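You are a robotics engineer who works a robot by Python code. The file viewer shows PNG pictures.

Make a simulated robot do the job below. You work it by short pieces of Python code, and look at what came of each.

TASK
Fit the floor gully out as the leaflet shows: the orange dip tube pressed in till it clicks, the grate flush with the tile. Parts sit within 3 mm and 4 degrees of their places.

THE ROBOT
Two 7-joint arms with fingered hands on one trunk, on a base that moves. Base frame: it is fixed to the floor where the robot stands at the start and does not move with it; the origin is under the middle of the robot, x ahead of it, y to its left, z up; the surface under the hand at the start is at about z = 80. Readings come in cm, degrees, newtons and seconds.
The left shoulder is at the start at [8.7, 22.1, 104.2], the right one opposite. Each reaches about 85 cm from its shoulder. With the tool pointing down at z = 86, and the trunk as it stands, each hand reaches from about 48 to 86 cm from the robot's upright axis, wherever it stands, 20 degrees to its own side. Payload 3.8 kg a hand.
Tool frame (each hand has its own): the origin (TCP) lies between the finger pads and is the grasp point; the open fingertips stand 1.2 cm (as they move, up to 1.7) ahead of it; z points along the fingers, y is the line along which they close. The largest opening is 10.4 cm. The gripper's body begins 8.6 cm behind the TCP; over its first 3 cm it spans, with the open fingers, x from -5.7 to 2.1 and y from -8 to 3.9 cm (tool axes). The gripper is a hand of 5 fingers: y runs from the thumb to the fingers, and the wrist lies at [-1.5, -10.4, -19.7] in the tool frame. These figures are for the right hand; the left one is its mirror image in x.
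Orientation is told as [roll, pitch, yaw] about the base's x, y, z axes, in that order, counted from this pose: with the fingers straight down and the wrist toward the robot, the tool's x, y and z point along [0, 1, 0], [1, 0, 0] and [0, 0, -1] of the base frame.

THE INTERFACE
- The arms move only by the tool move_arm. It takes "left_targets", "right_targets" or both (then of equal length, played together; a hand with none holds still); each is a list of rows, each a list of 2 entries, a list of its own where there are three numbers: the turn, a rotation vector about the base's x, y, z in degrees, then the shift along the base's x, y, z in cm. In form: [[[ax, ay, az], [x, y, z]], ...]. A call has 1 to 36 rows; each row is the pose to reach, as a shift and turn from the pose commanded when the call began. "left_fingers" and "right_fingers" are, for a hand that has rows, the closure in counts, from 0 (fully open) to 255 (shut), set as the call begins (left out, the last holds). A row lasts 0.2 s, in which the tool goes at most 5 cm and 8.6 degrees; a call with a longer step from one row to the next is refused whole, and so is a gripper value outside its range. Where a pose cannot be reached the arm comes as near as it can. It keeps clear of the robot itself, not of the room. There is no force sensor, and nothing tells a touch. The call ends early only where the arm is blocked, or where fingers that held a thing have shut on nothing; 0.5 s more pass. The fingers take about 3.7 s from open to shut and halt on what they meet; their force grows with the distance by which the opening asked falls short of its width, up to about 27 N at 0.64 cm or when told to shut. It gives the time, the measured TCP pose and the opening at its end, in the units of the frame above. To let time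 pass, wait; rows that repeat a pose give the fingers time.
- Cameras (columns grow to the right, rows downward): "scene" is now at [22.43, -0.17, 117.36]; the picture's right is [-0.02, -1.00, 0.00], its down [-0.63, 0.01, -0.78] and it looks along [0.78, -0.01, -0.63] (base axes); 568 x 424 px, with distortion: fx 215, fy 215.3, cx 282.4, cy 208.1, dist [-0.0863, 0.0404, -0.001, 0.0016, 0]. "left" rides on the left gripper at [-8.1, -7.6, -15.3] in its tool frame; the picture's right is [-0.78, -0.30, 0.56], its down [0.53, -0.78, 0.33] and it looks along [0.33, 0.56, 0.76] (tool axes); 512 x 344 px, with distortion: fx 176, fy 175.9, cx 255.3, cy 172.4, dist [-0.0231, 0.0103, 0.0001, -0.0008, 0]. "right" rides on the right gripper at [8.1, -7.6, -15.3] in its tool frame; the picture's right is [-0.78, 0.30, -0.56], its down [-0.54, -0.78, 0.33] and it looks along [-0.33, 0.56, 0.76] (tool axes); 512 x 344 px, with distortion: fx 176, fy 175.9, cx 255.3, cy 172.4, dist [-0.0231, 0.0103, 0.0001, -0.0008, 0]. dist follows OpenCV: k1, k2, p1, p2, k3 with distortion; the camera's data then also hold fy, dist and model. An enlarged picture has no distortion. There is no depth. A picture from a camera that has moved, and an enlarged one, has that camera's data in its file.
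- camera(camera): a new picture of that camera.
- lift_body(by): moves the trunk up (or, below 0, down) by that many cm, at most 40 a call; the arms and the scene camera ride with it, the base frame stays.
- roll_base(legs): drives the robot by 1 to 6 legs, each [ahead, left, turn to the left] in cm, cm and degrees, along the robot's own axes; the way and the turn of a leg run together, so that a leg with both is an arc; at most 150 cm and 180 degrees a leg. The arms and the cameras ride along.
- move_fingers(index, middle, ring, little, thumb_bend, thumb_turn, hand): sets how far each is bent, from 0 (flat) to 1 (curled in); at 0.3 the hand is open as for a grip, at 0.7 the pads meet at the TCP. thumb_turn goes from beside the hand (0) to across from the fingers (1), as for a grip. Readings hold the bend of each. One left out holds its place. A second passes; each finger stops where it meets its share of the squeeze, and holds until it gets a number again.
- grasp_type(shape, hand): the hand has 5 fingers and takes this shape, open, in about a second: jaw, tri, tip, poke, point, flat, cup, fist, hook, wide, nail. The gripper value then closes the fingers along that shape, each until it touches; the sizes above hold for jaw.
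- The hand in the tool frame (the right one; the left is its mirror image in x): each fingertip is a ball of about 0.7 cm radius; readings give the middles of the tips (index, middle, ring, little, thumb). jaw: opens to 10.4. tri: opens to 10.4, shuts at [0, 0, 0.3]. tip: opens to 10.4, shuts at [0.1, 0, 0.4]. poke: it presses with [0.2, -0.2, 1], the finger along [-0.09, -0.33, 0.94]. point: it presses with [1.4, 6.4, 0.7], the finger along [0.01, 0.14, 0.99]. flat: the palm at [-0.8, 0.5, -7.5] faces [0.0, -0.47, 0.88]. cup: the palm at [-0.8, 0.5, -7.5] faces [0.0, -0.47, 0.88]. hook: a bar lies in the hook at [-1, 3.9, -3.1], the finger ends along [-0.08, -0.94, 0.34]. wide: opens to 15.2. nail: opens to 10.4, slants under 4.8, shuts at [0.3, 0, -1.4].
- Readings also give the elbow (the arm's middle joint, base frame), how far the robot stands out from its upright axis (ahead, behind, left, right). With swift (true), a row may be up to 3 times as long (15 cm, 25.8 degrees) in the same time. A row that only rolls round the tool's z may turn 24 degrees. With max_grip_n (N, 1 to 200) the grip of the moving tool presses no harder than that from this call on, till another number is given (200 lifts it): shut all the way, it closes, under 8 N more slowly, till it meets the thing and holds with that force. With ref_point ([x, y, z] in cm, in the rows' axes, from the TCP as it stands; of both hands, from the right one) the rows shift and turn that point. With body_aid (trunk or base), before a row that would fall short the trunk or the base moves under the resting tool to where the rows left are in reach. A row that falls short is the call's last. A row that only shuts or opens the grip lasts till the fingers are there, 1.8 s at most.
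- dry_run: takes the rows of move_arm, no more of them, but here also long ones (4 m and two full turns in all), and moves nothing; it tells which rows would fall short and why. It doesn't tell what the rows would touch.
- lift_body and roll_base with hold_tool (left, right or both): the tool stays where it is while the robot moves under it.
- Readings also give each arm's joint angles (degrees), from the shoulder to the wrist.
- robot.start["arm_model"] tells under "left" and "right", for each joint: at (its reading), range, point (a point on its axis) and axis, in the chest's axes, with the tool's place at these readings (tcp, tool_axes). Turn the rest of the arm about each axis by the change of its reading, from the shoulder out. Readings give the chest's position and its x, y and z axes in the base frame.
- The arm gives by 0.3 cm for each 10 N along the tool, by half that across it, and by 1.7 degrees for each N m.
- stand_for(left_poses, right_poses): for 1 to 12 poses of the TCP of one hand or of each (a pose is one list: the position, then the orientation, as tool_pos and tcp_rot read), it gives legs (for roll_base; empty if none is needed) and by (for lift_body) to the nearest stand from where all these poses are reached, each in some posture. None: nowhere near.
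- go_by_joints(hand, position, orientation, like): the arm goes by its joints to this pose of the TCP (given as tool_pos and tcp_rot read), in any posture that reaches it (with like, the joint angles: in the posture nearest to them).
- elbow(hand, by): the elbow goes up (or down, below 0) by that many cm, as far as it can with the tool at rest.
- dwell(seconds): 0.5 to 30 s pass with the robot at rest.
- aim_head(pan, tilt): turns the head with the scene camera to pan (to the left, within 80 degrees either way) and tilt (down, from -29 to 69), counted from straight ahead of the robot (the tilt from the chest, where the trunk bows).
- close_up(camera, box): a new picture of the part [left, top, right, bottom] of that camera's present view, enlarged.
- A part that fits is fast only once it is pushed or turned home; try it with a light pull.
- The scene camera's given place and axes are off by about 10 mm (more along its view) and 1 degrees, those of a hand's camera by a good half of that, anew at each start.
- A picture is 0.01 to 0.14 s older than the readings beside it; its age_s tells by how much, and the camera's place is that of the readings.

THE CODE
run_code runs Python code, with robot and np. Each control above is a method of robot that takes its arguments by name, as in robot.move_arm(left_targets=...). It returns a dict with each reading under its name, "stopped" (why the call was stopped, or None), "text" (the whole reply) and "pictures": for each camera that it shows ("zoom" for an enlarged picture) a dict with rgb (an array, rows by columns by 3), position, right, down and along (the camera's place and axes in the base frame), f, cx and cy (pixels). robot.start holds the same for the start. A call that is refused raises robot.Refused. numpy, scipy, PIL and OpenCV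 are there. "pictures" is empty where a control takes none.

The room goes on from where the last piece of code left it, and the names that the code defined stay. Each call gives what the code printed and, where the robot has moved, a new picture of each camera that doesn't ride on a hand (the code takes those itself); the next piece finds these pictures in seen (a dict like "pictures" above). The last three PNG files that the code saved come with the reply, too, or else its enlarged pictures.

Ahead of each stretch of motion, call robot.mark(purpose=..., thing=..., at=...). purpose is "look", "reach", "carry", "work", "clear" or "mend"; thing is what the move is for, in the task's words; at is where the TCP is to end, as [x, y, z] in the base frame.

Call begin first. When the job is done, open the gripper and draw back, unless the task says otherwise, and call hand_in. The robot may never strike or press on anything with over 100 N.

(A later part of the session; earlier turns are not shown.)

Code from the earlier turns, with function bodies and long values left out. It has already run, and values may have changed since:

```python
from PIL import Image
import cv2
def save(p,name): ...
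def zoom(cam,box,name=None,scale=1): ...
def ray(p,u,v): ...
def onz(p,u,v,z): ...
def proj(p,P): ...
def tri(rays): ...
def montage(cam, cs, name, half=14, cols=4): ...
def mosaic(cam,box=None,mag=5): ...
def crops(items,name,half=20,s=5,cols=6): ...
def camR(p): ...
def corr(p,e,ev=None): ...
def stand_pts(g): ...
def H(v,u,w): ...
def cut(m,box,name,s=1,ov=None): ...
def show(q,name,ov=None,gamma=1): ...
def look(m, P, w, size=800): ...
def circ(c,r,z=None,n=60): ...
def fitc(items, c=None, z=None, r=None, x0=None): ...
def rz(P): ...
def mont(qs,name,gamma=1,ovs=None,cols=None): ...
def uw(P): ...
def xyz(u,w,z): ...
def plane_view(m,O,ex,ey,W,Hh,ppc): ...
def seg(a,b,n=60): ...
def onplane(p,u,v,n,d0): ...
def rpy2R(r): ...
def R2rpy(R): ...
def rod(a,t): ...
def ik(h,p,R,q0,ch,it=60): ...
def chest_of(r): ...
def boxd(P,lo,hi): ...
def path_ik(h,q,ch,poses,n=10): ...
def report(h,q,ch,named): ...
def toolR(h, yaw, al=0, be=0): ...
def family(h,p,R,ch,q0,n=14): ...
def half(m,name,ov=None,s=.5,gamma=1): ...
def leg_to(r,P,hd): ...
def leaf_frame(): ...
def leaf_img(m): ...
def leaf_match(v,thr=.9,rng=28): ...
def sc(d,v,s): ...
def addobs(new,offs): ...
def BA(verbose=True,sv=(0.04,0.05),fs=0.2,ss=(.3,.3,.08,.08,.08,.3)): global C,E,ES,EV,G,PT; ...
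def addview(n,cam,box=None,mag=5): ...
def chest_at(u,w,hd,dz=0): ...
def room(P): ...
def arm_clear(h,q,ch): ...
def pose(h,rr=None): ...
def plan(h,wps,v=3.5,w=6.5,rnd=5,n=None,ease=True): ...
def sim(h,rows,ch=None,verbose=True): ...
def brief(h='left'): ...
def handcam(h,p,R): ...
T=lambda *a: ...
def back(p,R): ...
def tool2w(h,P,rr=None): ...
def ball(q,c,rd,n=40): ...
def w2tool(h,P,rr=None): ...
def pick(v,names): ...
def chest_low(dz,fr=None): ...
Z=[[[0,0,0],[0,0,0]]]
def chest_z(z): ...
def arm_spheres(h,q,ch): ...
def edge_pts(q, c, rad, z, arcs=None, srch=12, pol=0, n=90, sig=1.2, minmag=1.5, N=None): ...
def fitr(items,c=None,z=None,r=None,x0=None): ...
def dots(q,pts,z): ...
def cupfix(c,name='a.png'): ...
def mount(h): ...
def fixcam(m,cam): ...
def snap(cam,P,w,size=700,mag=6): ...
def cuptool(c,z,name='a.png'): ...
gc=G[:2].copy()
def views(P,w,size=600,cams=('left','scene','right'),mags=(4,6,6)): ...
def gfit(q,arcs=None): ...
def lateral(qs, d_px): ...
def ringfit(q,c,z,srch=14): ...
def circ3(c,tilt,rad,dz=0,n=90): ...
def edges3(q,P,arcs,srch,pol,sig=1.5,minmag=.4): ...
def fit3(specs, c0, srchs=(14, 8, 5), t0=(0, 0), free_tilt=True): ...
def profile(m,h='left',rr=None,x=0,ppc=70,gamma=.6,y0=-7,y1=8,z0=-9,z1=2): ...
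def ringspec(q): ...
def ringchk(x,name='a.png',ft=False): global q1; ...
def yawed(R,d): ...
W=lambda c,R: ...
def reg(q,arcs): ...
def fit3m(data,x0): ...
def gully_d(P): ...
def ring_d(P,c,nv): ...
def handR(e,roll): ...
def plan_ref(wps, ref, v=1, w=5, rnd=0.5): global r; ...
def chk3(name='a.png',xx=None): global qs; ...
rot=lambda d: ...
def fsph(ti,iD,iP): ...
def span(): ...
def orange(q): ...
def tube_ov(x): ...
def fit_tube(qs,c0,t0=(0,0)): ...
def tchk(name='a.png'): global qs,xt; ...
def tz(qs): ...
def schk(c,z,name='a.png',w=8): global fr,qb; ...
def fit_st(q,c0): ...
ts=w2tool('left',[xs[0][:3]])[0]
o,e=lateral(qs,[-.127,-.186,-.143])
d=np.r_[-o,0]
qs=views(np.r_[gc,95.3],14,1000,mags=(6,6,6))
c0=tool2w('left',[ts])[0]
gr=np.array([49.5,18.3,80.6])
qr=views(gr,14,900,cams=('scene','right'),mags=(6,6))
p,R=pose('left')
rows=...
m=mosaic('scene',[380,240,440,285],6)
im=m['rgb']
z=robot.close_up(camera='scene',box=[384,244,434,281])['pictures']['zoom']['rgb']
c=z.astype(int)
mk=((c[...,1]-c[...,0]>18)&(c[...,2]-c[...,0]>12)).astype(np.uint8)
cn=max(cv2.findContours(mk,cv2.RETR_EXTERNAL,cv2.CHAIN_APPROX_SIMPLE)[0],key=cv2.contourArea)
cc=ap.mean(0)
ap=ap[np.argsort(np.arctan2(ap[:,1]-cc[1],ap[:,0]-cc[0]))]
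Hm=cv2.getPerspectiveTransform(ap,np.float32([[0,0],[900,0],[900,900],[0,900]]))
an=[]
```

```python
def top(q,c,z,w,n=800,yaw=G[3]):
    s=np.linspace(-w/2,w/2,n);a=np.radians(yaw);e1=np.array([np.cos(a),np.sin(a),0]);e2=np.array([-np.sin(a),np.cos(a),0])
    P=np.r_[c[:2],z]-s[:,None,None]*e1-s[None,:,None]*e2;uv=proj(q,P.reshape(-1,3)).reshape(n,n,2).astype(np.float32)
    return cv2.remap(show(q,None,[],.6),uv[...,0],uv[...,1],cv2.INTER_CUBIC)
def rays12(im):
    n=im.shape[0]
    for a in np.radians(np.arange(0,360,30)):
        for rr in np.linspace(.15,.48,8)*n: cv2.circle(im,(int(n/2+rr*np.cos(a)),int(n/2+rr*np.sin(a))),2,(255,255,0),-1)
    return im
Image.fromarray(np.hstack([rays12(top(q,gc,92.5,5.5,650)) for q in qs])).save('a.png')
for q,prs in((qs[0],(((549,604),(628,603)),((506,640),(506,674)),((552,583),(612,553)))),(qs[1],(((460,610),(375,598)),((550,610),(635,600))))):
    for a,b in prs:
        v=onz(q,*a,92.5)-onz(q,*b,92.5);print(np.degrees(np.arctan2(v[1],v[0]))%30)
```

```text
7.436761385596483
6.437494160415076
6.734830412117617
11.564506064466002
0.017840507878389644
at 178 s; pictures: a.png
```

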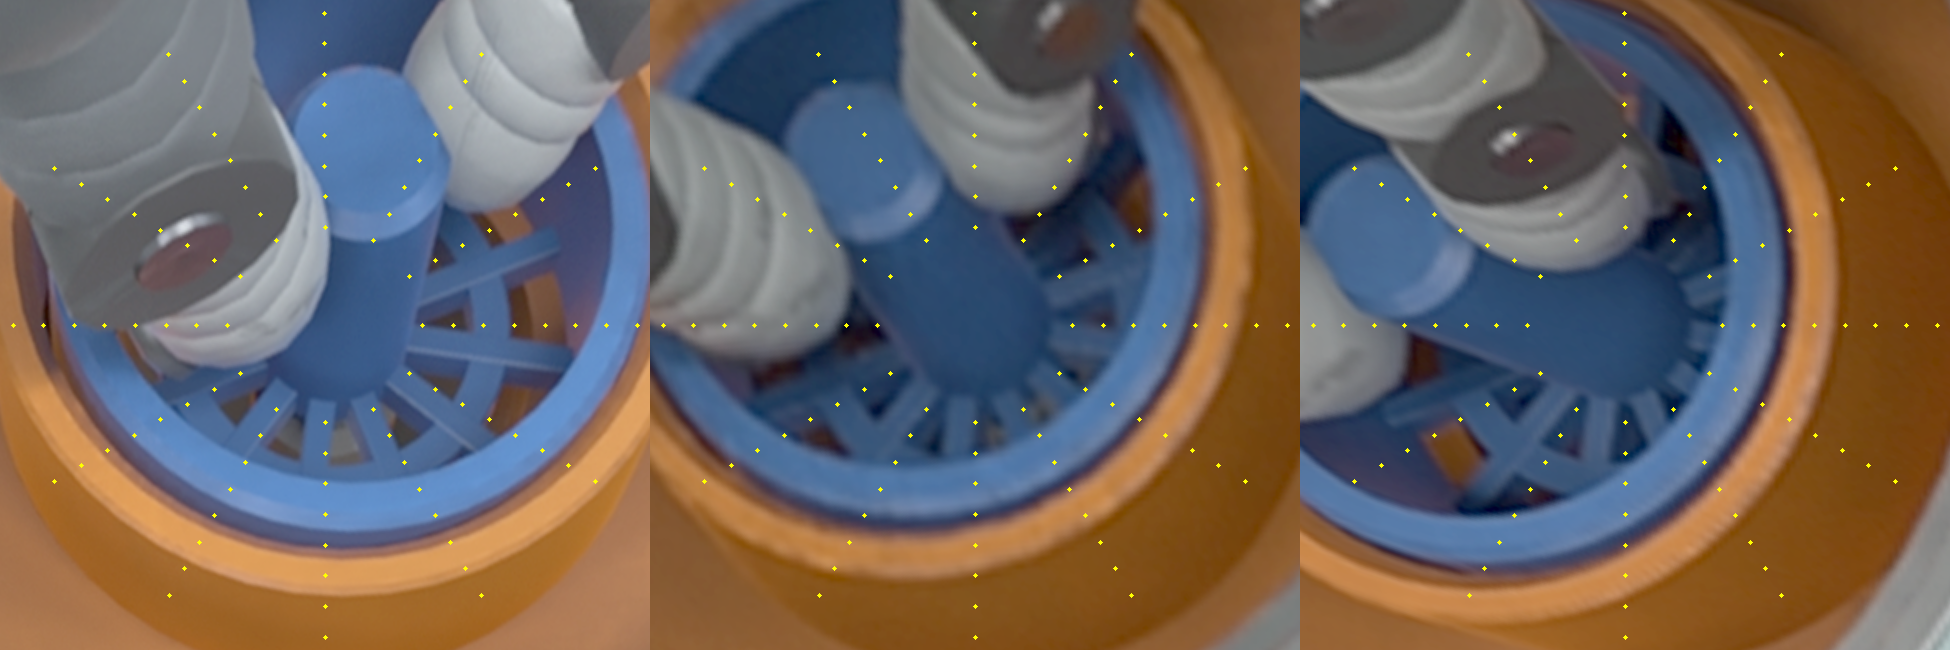

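```python
r=robot.move_arm(left_targets=[[[0,0,a],[0,0,0]] for a in(3,6.3,8.6)])
robot.mark(purpose='clear',thing='blue strainer',at=[gc[0],gc[1],98])
r=robot.move_arm(left_targets=Z,left_fingers=216);print(r['left_opening'],r['left_fingertips'])
r=robot.move_arm(left_targets=[[[0,0,0],[0,0,z]] for z in(.3,.8,1.7,2.7,3.4)]);brief('left')
qs=views(np.r_[gc,95.3],14,1000,mags=(6,6,6))
print(reg(qs[0],[(200,360),(0,45)]),reg(qs[1],[(150,350)]),reg(qs[2],[(130,360),(0,15)]))
print(fit3([(q,2.05,0,None,1) for q in qs],np.r_[gc,93.8],srchs=(8,5,4)))
for q,n in zip(qs,'def'): show(q,n+'.png',[circ(gc,2.05,93.8,30),circ(gc,6.23,G[2],60)],.7)
```

```text
1.56 [[0.0, 1.47, 0.38], [0.8, -0.34, -5.14], [2.39, -0.69, -5.8], [3.71, -0.81, -6.36], [-0.01, -1.67, 0.33]]
t 181.7 stopped None pos [64.6, -0.86, 98.22] rot [-0.4, 0.1, -33.7] open 1.58 
 q [65.3, 91.7, -83.7, 131.9, 80.3, -37.8, -5.0] elbow [ 32.66  11.13 127.36] {'shelf': 8.4, 'wall': 22.4, 'table': 23.1, 'stand': 7.5, 'leaf': 12.2} 
 bend [0.63, 0.93, 0.95, 0.96, 0.65, 1.0] tips [[0.0, 1.47, 0.38], [0.81, -0.33, -4.85], [2.51, -0.69, -5.49], [3.65, -0.84, -6.21], [-0.01, -1.67, 0.33]] chest [32.73, -31.6, 128.07]
[ 0.04 -0.17  0.01 51.  ] [ 0.02 -0.02  0.01 51.  ] [-0.01  0.17  0.01 65.  ]
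(array([64.58, -0.6 , 93.83, -0.35,  0.17]), 0.01, 260)
at 182 s; pictures: scene, d.png, e.png, f.png
```

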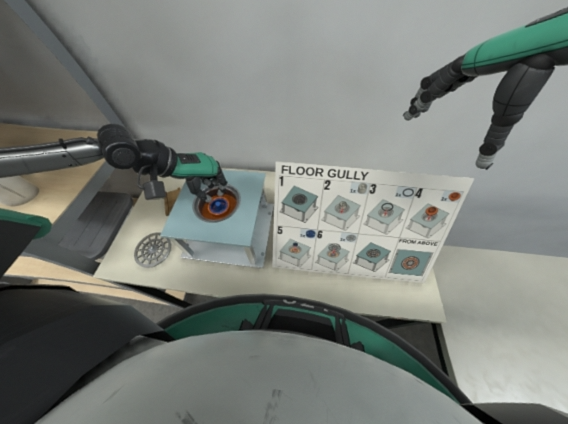

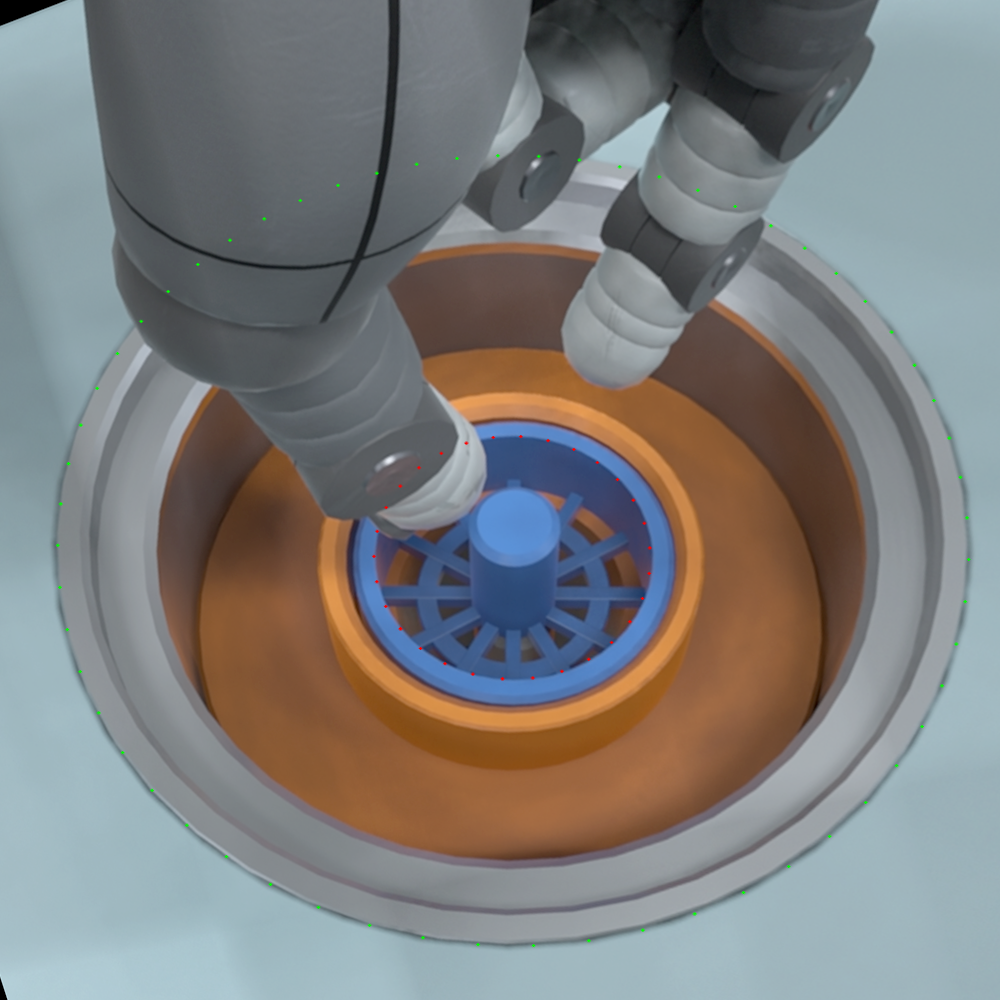

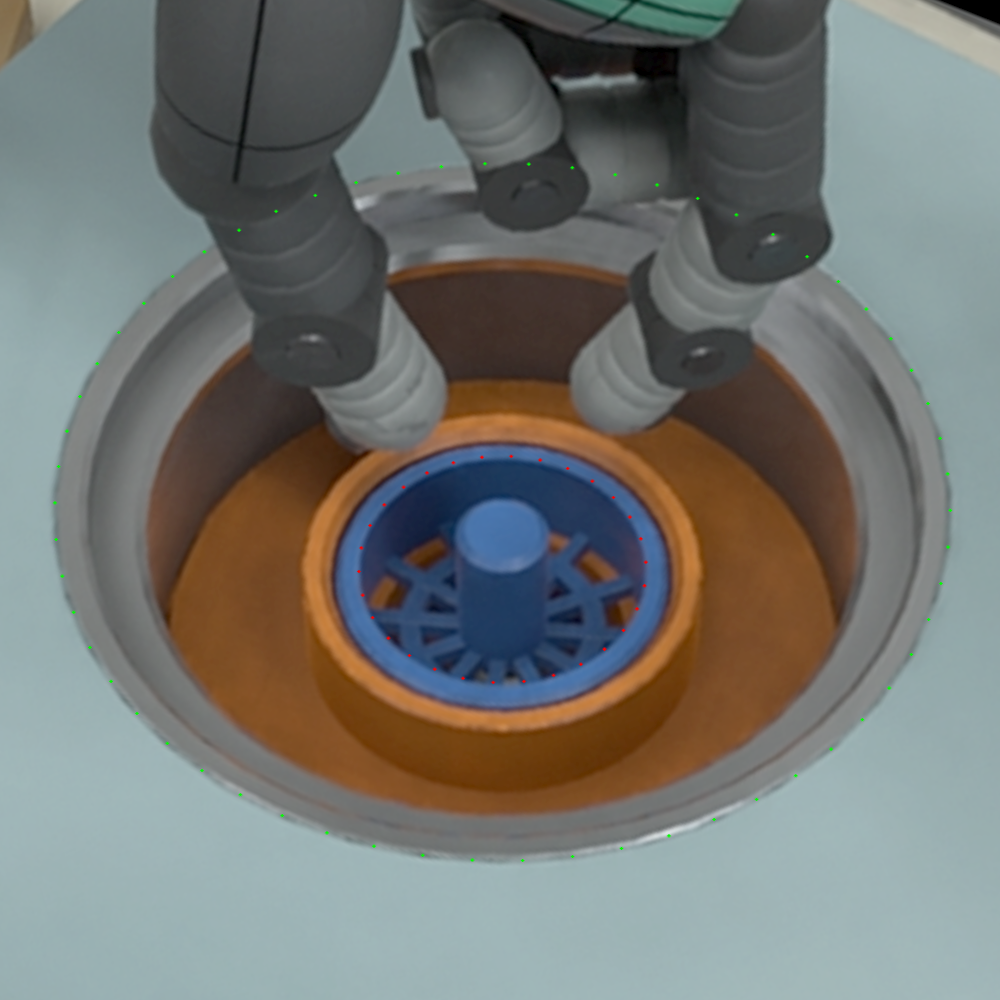

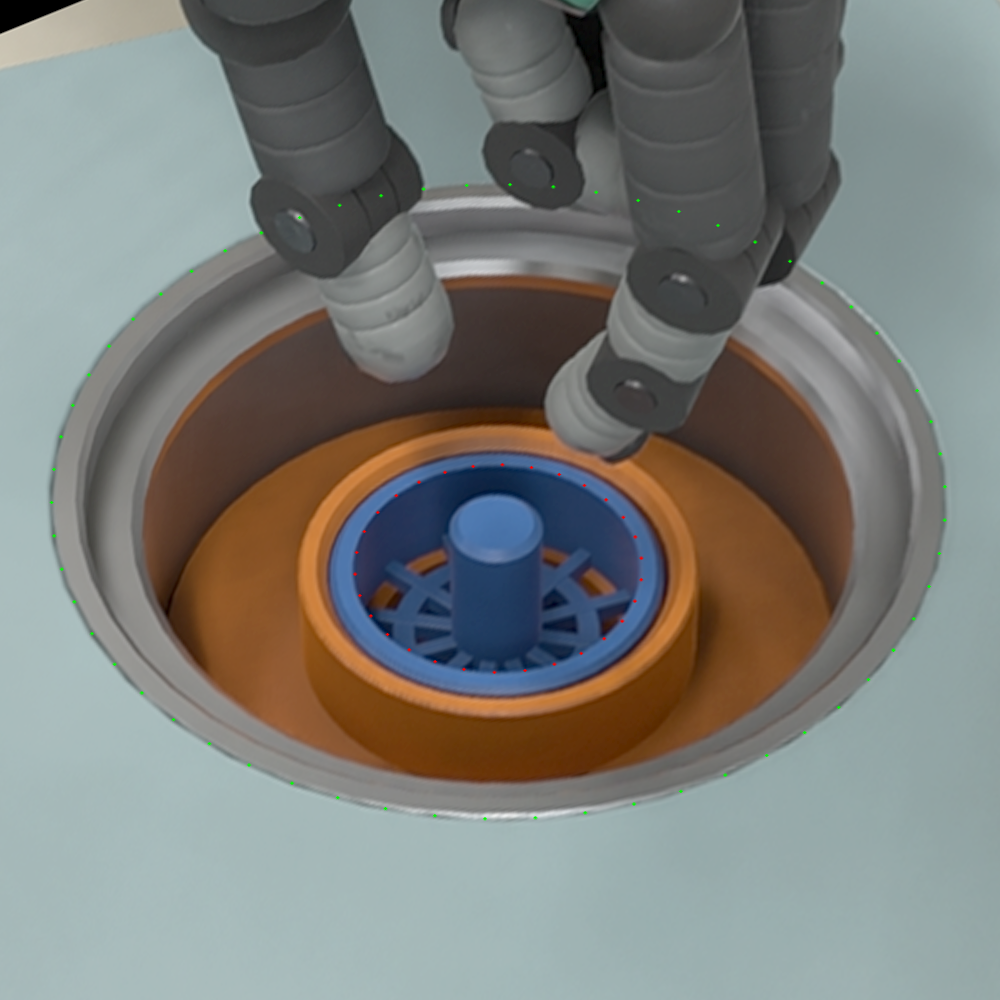

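```python
gr=np.array([49.46,18.32,80.68]);Rr=T(-25,0,0)
p,R=pose('left')
rows=plan('left',[(np.r_[(p[:2]*.6+gr[:2]*.4),100.5],T(-30,0,0)),(np.r_[gr[:2],98.5],Rr),(np.r_[gr[:2],84.0],Rr)],v=3.2,w=6,rnd=[4,6.5]);sim('left',rows);print(robot.dry_run(left_targets=rows)['text'][:200])
print(uw(np.array([p+t for a,t in rows])))
robot.mark(purpose='reach',thing='grate',at=[gr[0],gr[1],81.95])
r=robot.move_arm(left_targets=rows,left_fingers=200);brief('left')
qr=views(gr+[0,0,1],14,1000,cams=('left','scene'),mags=(6,6))
tips=tool2w('left',r['left_fingertips'])[[0,4]]
for q,n in zip(qr,'de'): show(q,n+'.png',[circ(gr,5.7,None,60),circ(gr,.66,81.88,12),tips],.8)
```

```text
left 14 rows; err 0.0 [  84.  110. -129.  106.  135.  -25.  -85.] {'shelf': 6.1, 'wall': 22.8, 'table': 8.9, 'stand': 7.7, 'leaf': 13.2}
every row is in reach
left fingertips at the last pose, as now bent (base frame): [[50.9, 17.8, 83.7], [49.5, 19.4, 88.9], [50.0, 21.0, 89.6], [50.4, 22.2, 90.3], [48.1, 19.2, 83.7]]
[[ 61.57 -17.39  98.45]
 [ 60.8  -15.54  98.92]
 [ 59.64 -12.75  99.63]
 [ 58.46  -9.93 100.1 ]
 [ 57.27  -7.07 100.12]
 [ 56.09  -4.23  99.75]
 [ 54.92  -1.39  99.32]
 [ 53.79   1.31  98.36]
 [ 52.95   3.33  96.23]
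 [ 52.6    4.17  93.29]
 [ 52.57   4.24  90.2 ]
 [ 52.57   4.24  87.1 ]
 [ 52.57   4.24  85.03]
 [ 52.57   4.24  84.  ]]
t 184.9 stopped None pos [49.64, 18.56, 83.92] rot [0.2, 0.3, -24.8] open 2.44 
 q [84.7, 110.0, -129.1, 105.9, 133.9, -24.9, -84.2] elbow [ 22.63  11.19 126.93] {'shelf': 6.4, 'wall': 31.9, 'table': 8.7, 'stand': 8.6, 'leaf': 34.9} 
 bend [0.61, 0.93, 0.95, 0.96, 0.61, 1.0] tips [[0.0, 1.84, 0.38], [0.85, -0.27, -4.83], [2.51, -0.69, -5.49], [3.65, -0.84, -6.21], [-0.01, -1.92, 0.29]] chest [32.73, -31.59, 128.08]
at 185 s; pictures: scene, d.png, e.png
```

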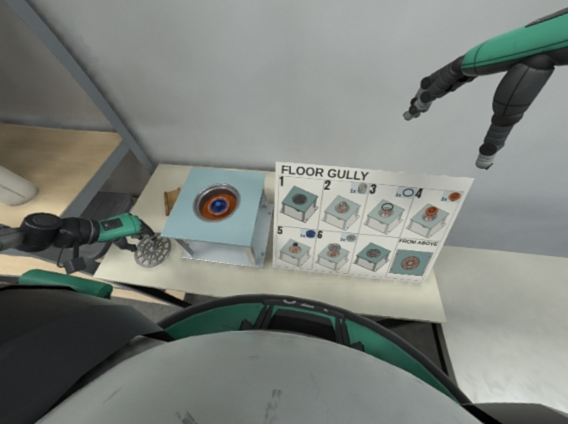

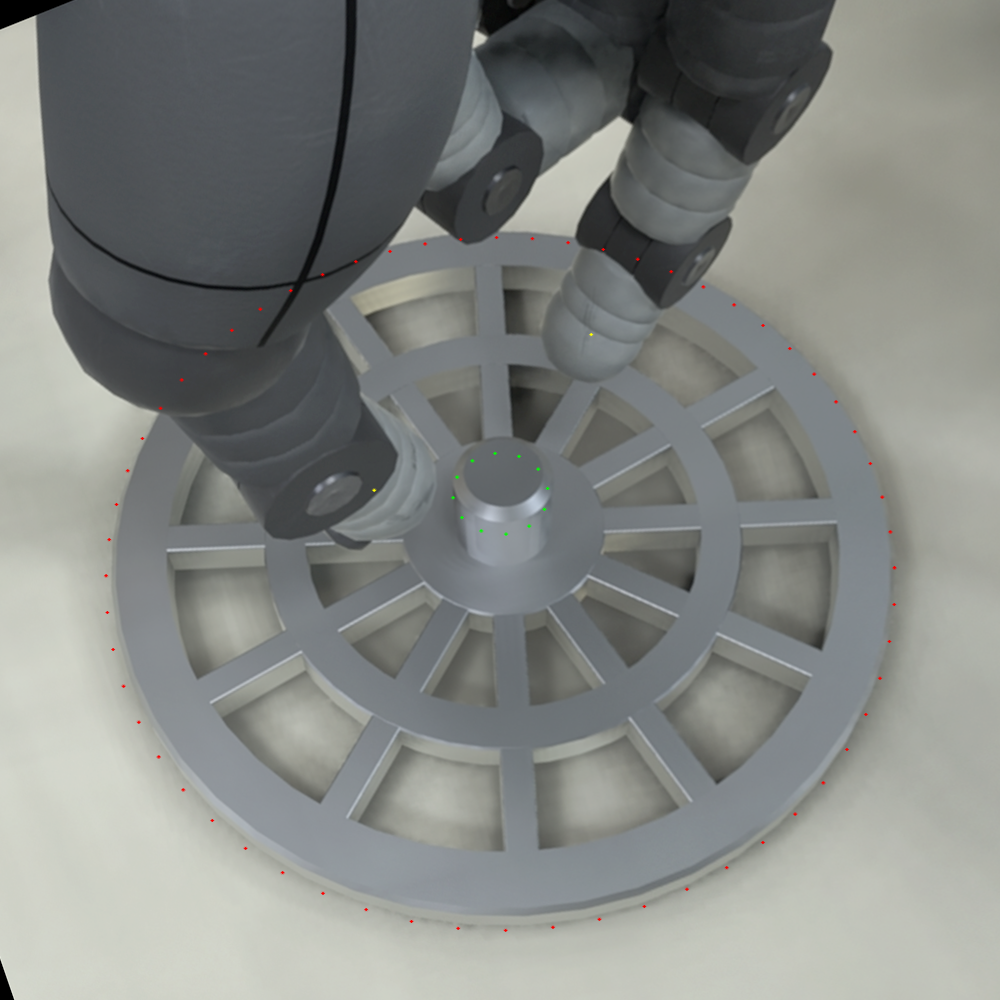

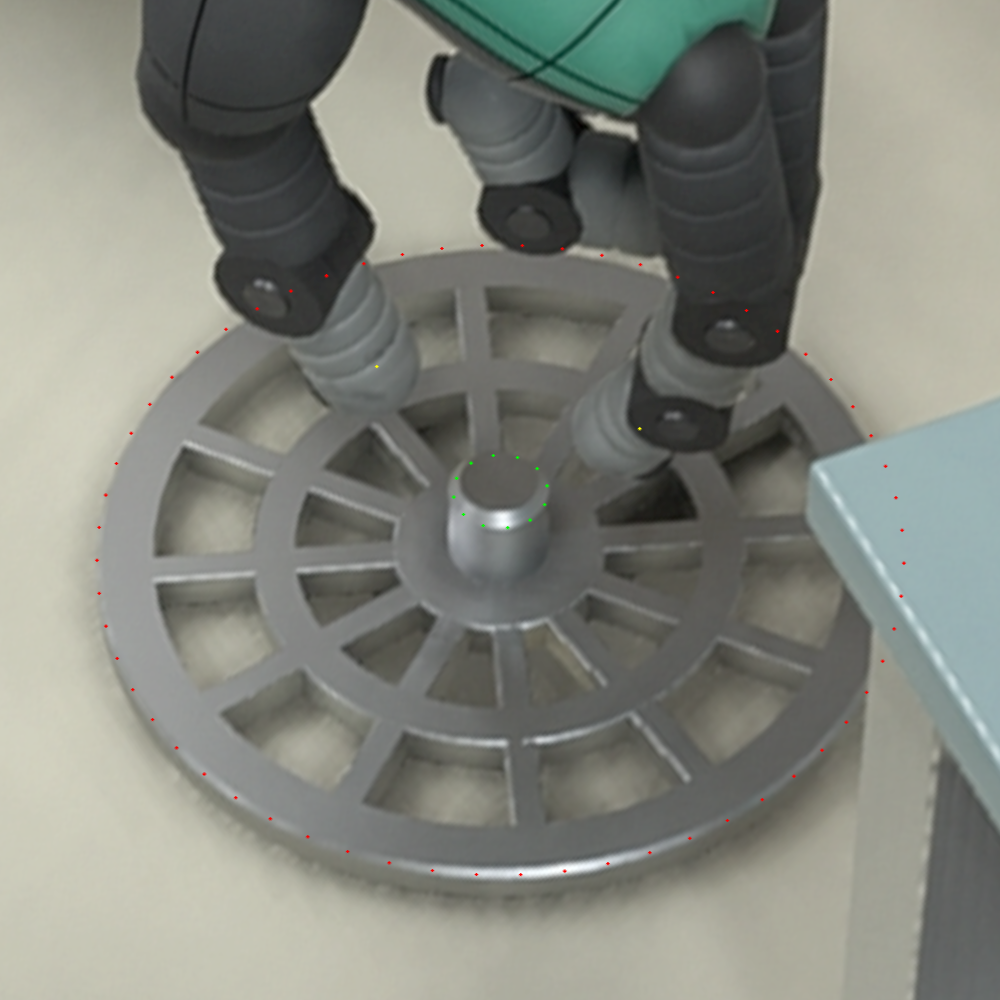

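```python
p,R=pose('left')
def onx(q,u,v,xx):
    o,d=ray(q,u,v);return o+d*((xx-(o-p)@R[:,0])/(d@R[:,0]))
offs=[]
for a,b,xx in(((334,494),(266,299),-.86),((699,264),(677,426),-.76)):
    P=onx(qr[0],*a,xx);o,d=ray(qr[1],*b);off=(P-o)-d*((P-o)@d);offs.append(off);print((P-p)@R,off)
q2=dict(qr[1]);q2['position']=q2['position']+np.mean(offs,0)
P,e=tri([ray(qr[0],503,472),ray(q2,498,482)]);print('knob top',P,e,(P-p)@R)
q=qr[0]
for zz in(80.5,80.6,80.7):
    f=fitc([(q,[(166,535),(520,851),(836,510),(768,378),(489,265),(706,792),(335,810),(205,691)])],z=zz);print(f,w2tool('left',[f[:3]]),tri([ray(q,503,472),(f[:3],np.array([0,0,1.]))]))
print(fitc([(qr[1],[(153,567),(526,826),(470,288),(190,431),(211,704),(349,797),(701,770),(818,658)])],z=80.68))
```

```text
[-0.86 -2.98 -1.81] [0.2  0.02 0.04]
[-0.76  2.92 -0.89] [ 0.36 -0.07 -0.  ]
knob top [49.72 18.39 81.99] [0.0, 0.0] [-0.13  0.16  1.93]
[49.77 18.4  80.5   4.95  0.03] [[-0.1   0.2   3.42]] (array([49.77, 18.4 , 81.91]), [0.0, 0.0])
[49.72 18.38 80.6   4.92  0.03] [[-0.14  0.16  3.32]] (array([49.71, 18.38, 82.01]), [0.0, 0.0])
[49.66 18.36 80.7   4.89  0.02] [[-0.19  0.12  3.22]] (array([49.66, 18.36, 82.1 ]), [0.0, 0.0])
[49.43 18.33 80.68  4.87  0.04]
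at 185 s; pictures: none, as the robot has not moved
```

```python
d=R[:,0]*-.13+R[:,1]*.19;d[2]=0
r=robot.move_arm(left_targets=[[[0,0,0],(d*k+[0,0,-z]).round(3).tolist()] for k,z in((.5,.4),(1,1.1),(1,1.65),(1,1.97))],left_fingers=210);brief('left')
def fit_gr(q,c0,t0=(0,0),sr=(16,8,5,4)):
    return fit3([(q,4.9,0,[(185,355)],0),(q,1.5,0,[(230,380)],0),(q,2.85,0,[(200,340)],0)],c0,srchs=sr,t0=t0)
p,R=pose('left');c0=p+R@[0,0,1.33]
qr=views(c0+[0,0,1],14,1000,cams=('left','scene'),mags=(6,6))
f=fitr([(qr[0],edge_pts(qr[0],c0,4.9,c0[2],[(185,355)],14,0))],z=c0[2],r=4.9);print(f,w2tool('left',[f[:3]]))
tips=tool2w('left',r['left_fingertips'])[[0,4]]
for q,n in zip(qr,'de'): show(q,n+'.png',[circ(f,4.9,None,60),circ(f,.55,f[2]+1.4,12),tips],.8)
```

```text
t 186.2 stopped None pos [49.71, 18.32, 82.21] rot [0.3, 0.3, -24.8] open 1.68 
 q [88.7, 107.4, -135.4, 103.4, 137.8, -22.7, -88.4] elbow [ 23.47  11.41 126.33] {'shelf': 6.8, 'wall': 31.8, 'table': 6.9, 'stand': 8.4, 'leaf': 34.6} 
 bend [0.62, 0.93, 0.95, 0.96, 0.63, 1.0] tips [[0.03, 1.59, 0.4], [0.91, -0.39, -4.74], [2.51, -0.69, -5.49], [3.65, -0.84, -6.21], [0.0, -1.76, 0.26]] chest [32.74, -31.59, 128.08]
[49.51 18.33 80.88  4.9   0.02 25.  ] [[-0.08 -0.18  1.33]]
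at 186 s; pictures: scene, d.png, e.png
```

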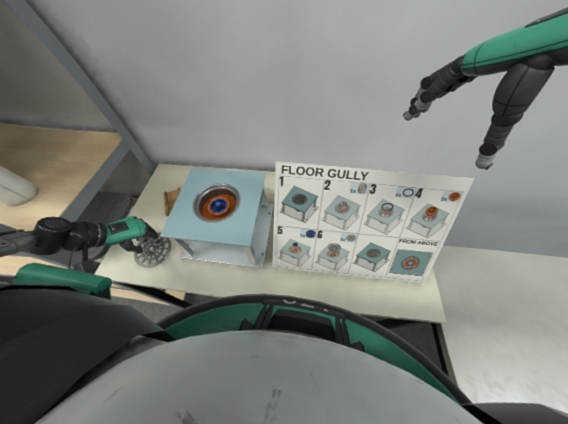

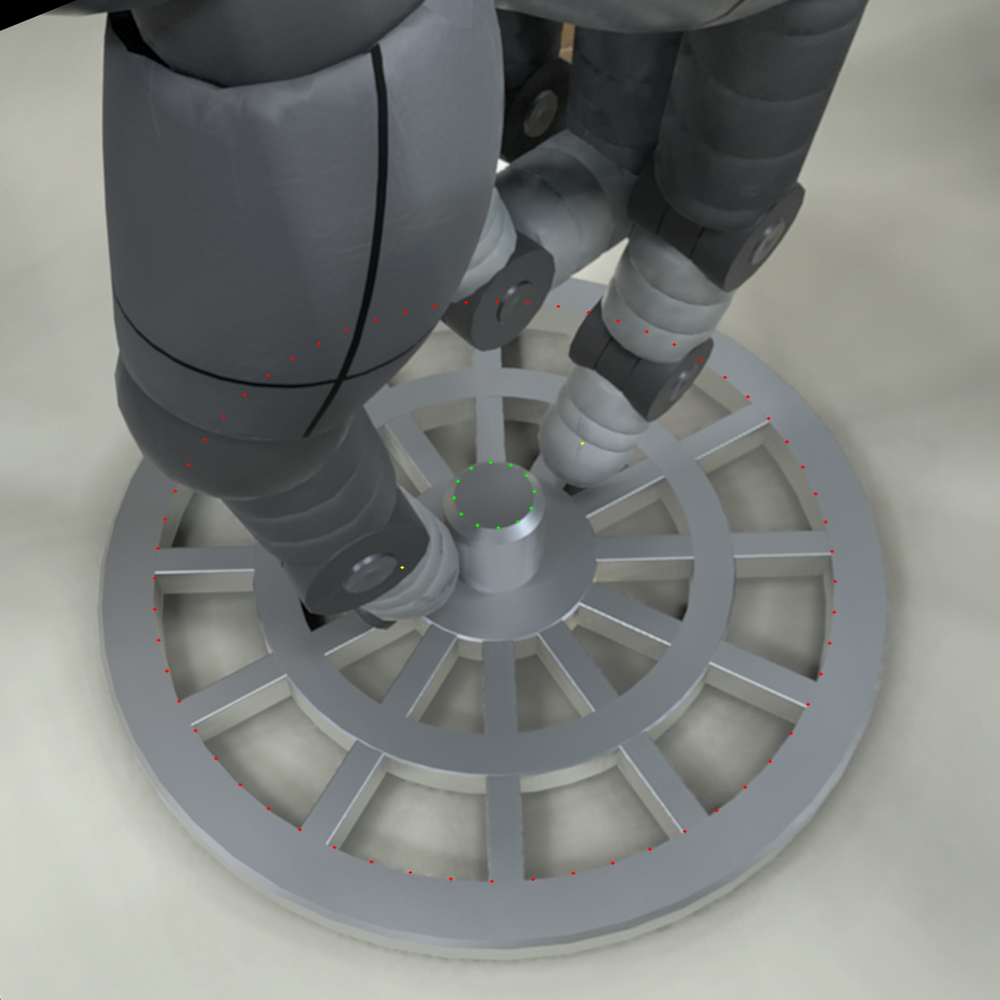

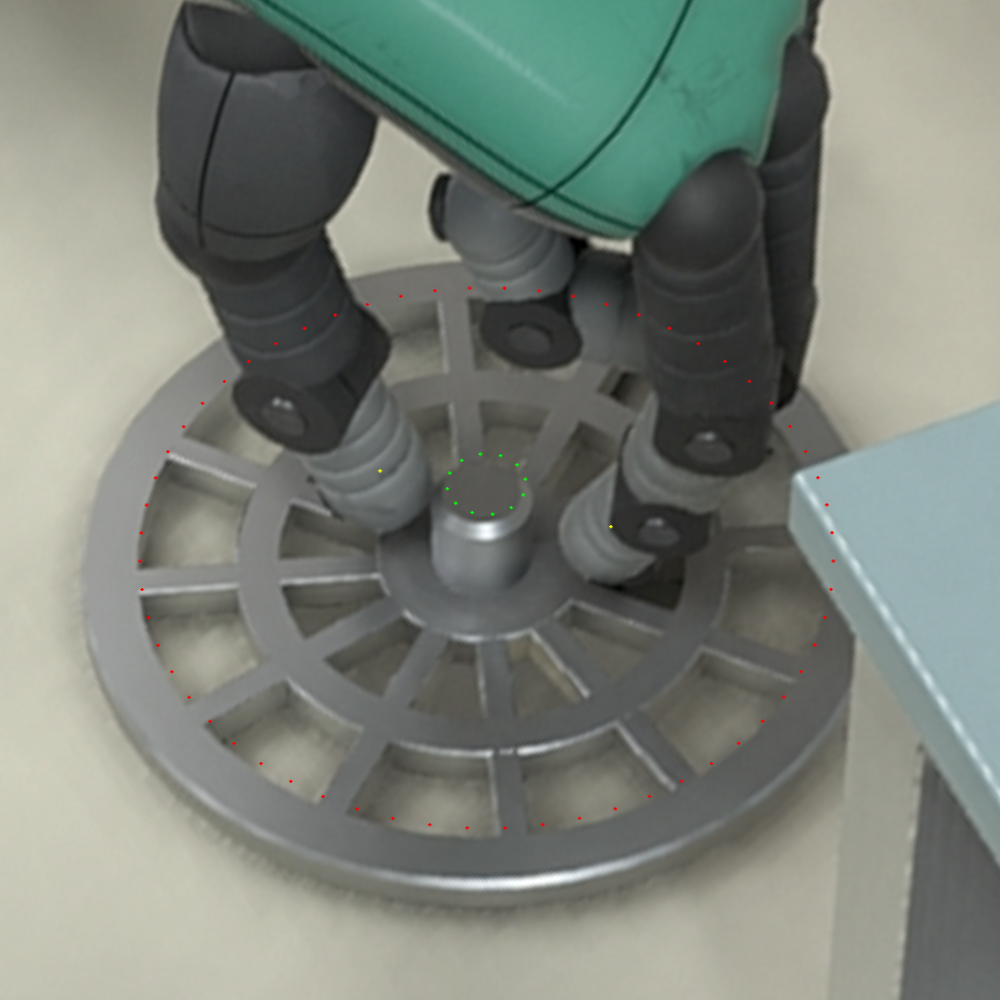

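```python
d=R[:,0]*.03+R[:,1]*-.03+[0,0,-.2]
r=robot.move_arm(left_targets=[[[0,0,0],d.round(3).tolist()]])
r=robot.move_arm(left_targets=Z,left_fingers=255,max_grip_n=7.5);brief('left')
def gchk():
    global qr
    p,R=pose('left');c0=p+R@[0,-.05,1.35]
    qr=views(c0+[0,0,1],14,950,cams=('left','scene'),mags=(6,6))
    tips=tool2w('left',r['left_fingertips'])[[0,4]]
    return [circ(c0,4.9,None,60),circ(c0,.55,c0[2]+1.4,12),tips]
ov=gchk();mont(qr,'a.png',.8,ov)
if abs(r['left_fingertips'][0][0])<.3 and r['left_fingertips'][0][1]-r['left_fingertips'][4][1]>2.2:
    robot.mark(purpose='carry',thing='grate',at=[gc[0],gc[1],96.9])
    r=robot.move_arm(left_targets=[[[0,0,0],[0,0,z]] for z in(.25,.7,1.2)]);brief('left')
    ov=gchk();mont(qr,'b.png',.8,ov)
```

```text
t 188.2 stopped None pos [49.64, 18.33, 81.82] rot [0.3, 0.3, -24.8] open 0.88 
 q [89.2, 107.2, -136.2, 103.1, 138.3, -22.6, -88.9] elbow [ 23.95  11.05 126.12] {'shelf': 6.8, 'wall': 31.9, 'table': 6.6, 'stand': 8.4, 'leaf': 34.6} 
 bend [0.67, 0.97, 0.99, 1.0, 0.66, 1.0] tips [[-0.14, 0.98, 0.42], [0.88, -0.33, -5.31], [2.47, -0.72, -6.13], [3.63, -0.81, -6.66], [0.06, -1.32, 0.29]] chest [32.72, -31.59, 128.08]
t 189.2 stopped None pos [49.66, 18.35, 83.09] rot [0.3, 0.3, -24.8] open 0.86 
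 q [86.1, 108.8, -131.6, 105.0, 135.2, -23.7, -85.6] elbow [ 23.03  11.17 126.81] {'shelf': 6.6, 'wall': 31.9, 'table': 7.9, 'stand': 8.4, 'leaf': 34.7} 
 bend [0.67, 1.0, 1.0, 1.0, 0.66, 1.0] tips [[-0.08, 1.11, 0.47], [0.8, -0.18, -5.84], [2.47, -0.44, -6.59], [3.65, -0.58, -7.09], [-0.01, -1.33, 0.32]] chest [32.73, -31.57, 128.08]
at 189 s; pictures: scene, a.png, b.png
```

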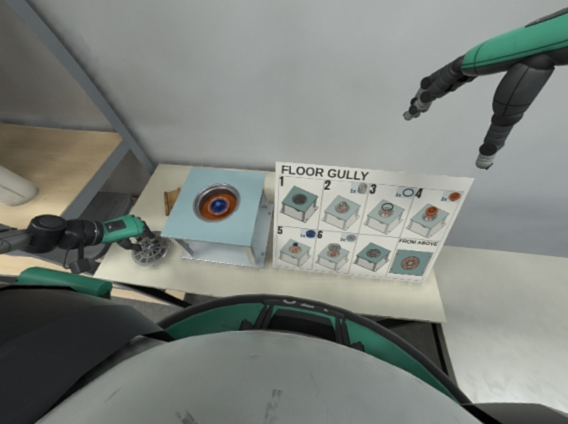

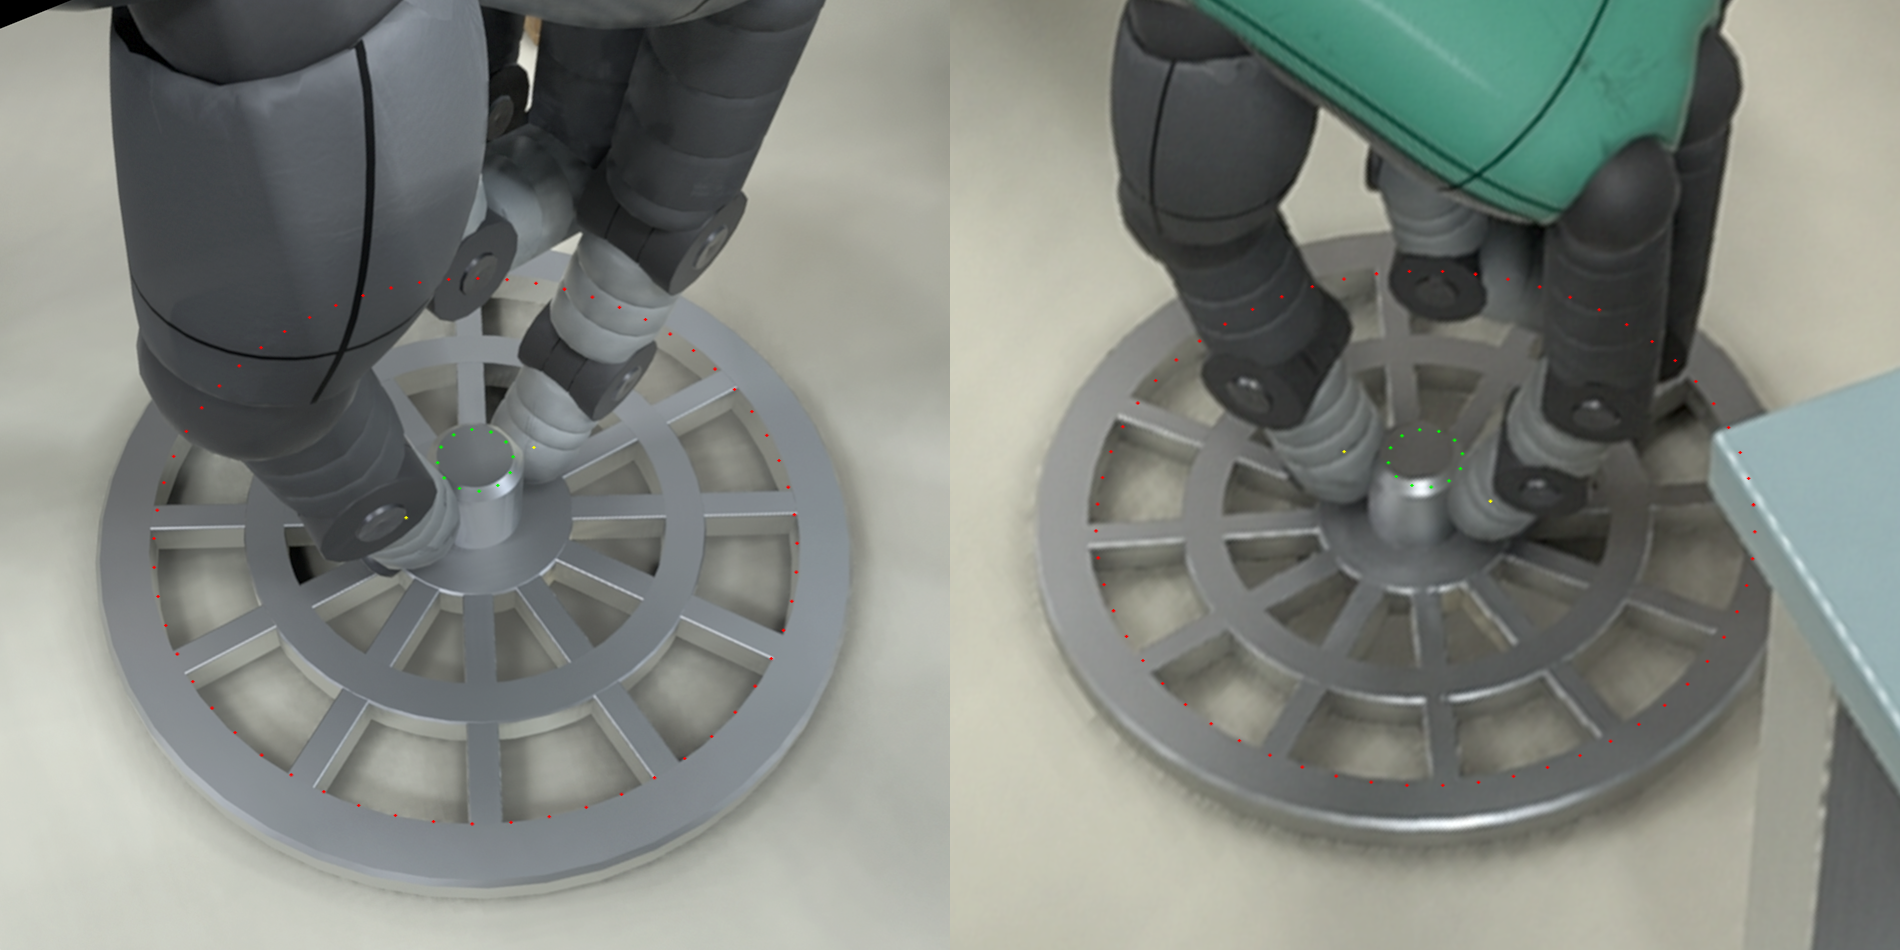

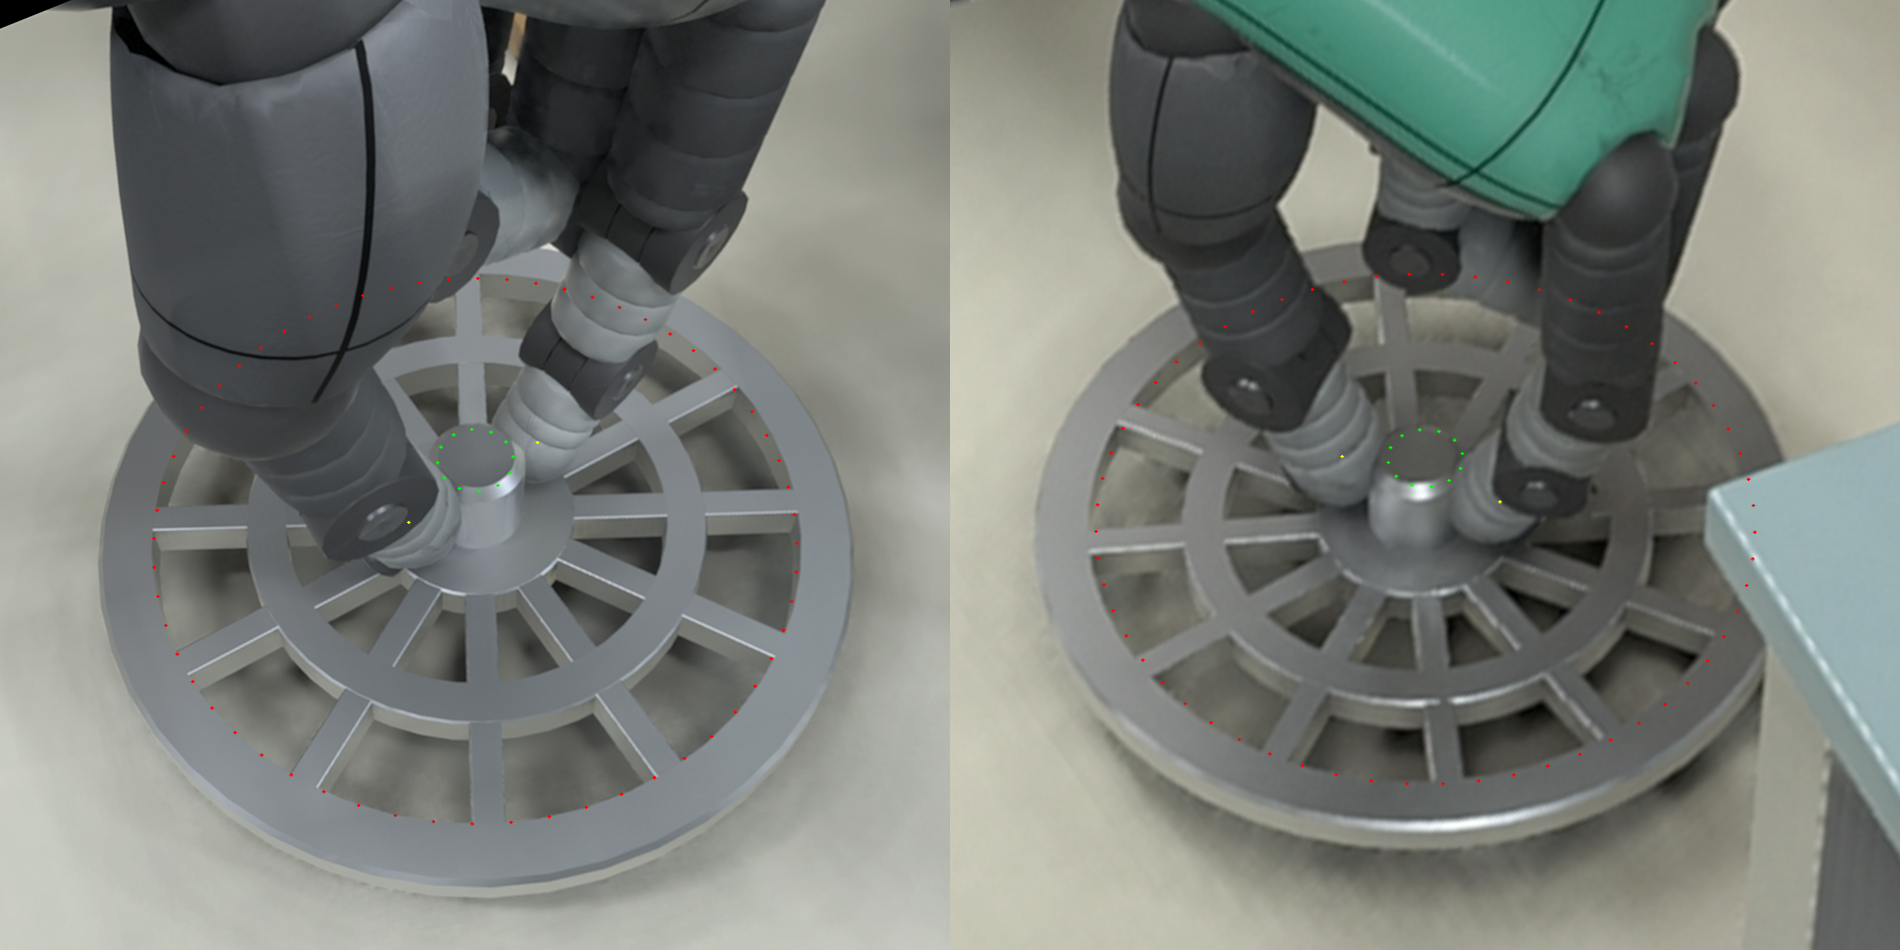

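```python
tg=np.array([0,-.02,1.35]);p,R=pose('left')
Rg=T(-35.3,0,0);pg=np.r_[gc,96.7]-Rg@tg+[.1,-.1,0]
rows=plan('left',[(np.r_[p[:2],101],R),(np.r_[pg[:2],100.8],Rg),(pg,Rg)],v=2.4,w=5,rnd=[5,2.2]);sim('left',rows)
print(uw(np.array([p+t for a,t in rows]))[5:13])
r=robot.move_arm(left_targets=rows);brief('left')
qs=views(np.r_[gc,96],14.5,1000,mags=(6,6,6))
c0=tool2w('left',[tg])[0];print(c0)
for q,n in zip(qs,'def'): show(q,n+'.png',[circ(c0,4.9,None,50),circ(gc,6.23,G[2],60)],.8)
```

```text
left 20 rows; err 0.0 [ 61.  91. -80. 131.  82. -37.  -8.] {'shelf': 6.2, 'wall': 22.3, 'table': 8.7, 'stand': 7.2, 'leaf': 12.3}
[[ 52.77   4.22  94.82]
 [ 52.81   4.14  97.16]
 [ 53.12   3.39  99.33]
 [ 53.84   1.66 100.66]
 [ 54.74  -0.48 100.96]
 [ 55.64  -2.65 100.94]
 [ 56.54  -4.81 100.92]
 [ 57.45  -6.97 100.9 ]]
t 193.6 stopped None pos [64.73, -0.73, 98.03] rot [-0.3, -0.5, -35.5] open 0.84 
 q [61.1, 91.6, -80.0, 131.0, 82.8, -36.8, -9.1] elbow [ 32.82  11.43 127.42] {'shelf': 8.3, 'wall': 22.3, 'table': 22.8, 'stand': 7.2, 'leaf': 12.3} 
 bend [0.67, 1.0, 1.0, 1.0, 0.66, 1.0] tips [[-0.08, 1.11, 0.47], [0.8, -0.18, -5.84], [2.47, -0.44, -6.59], [3.65, -0.58, -7.09], [-0.01, -1.33, 0.32]] chest [32.74, -31.56, 128.06]
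[64.72 -0.73 96.68]
at 194 s; pictures: scene, d.png, e.png, f.png
```

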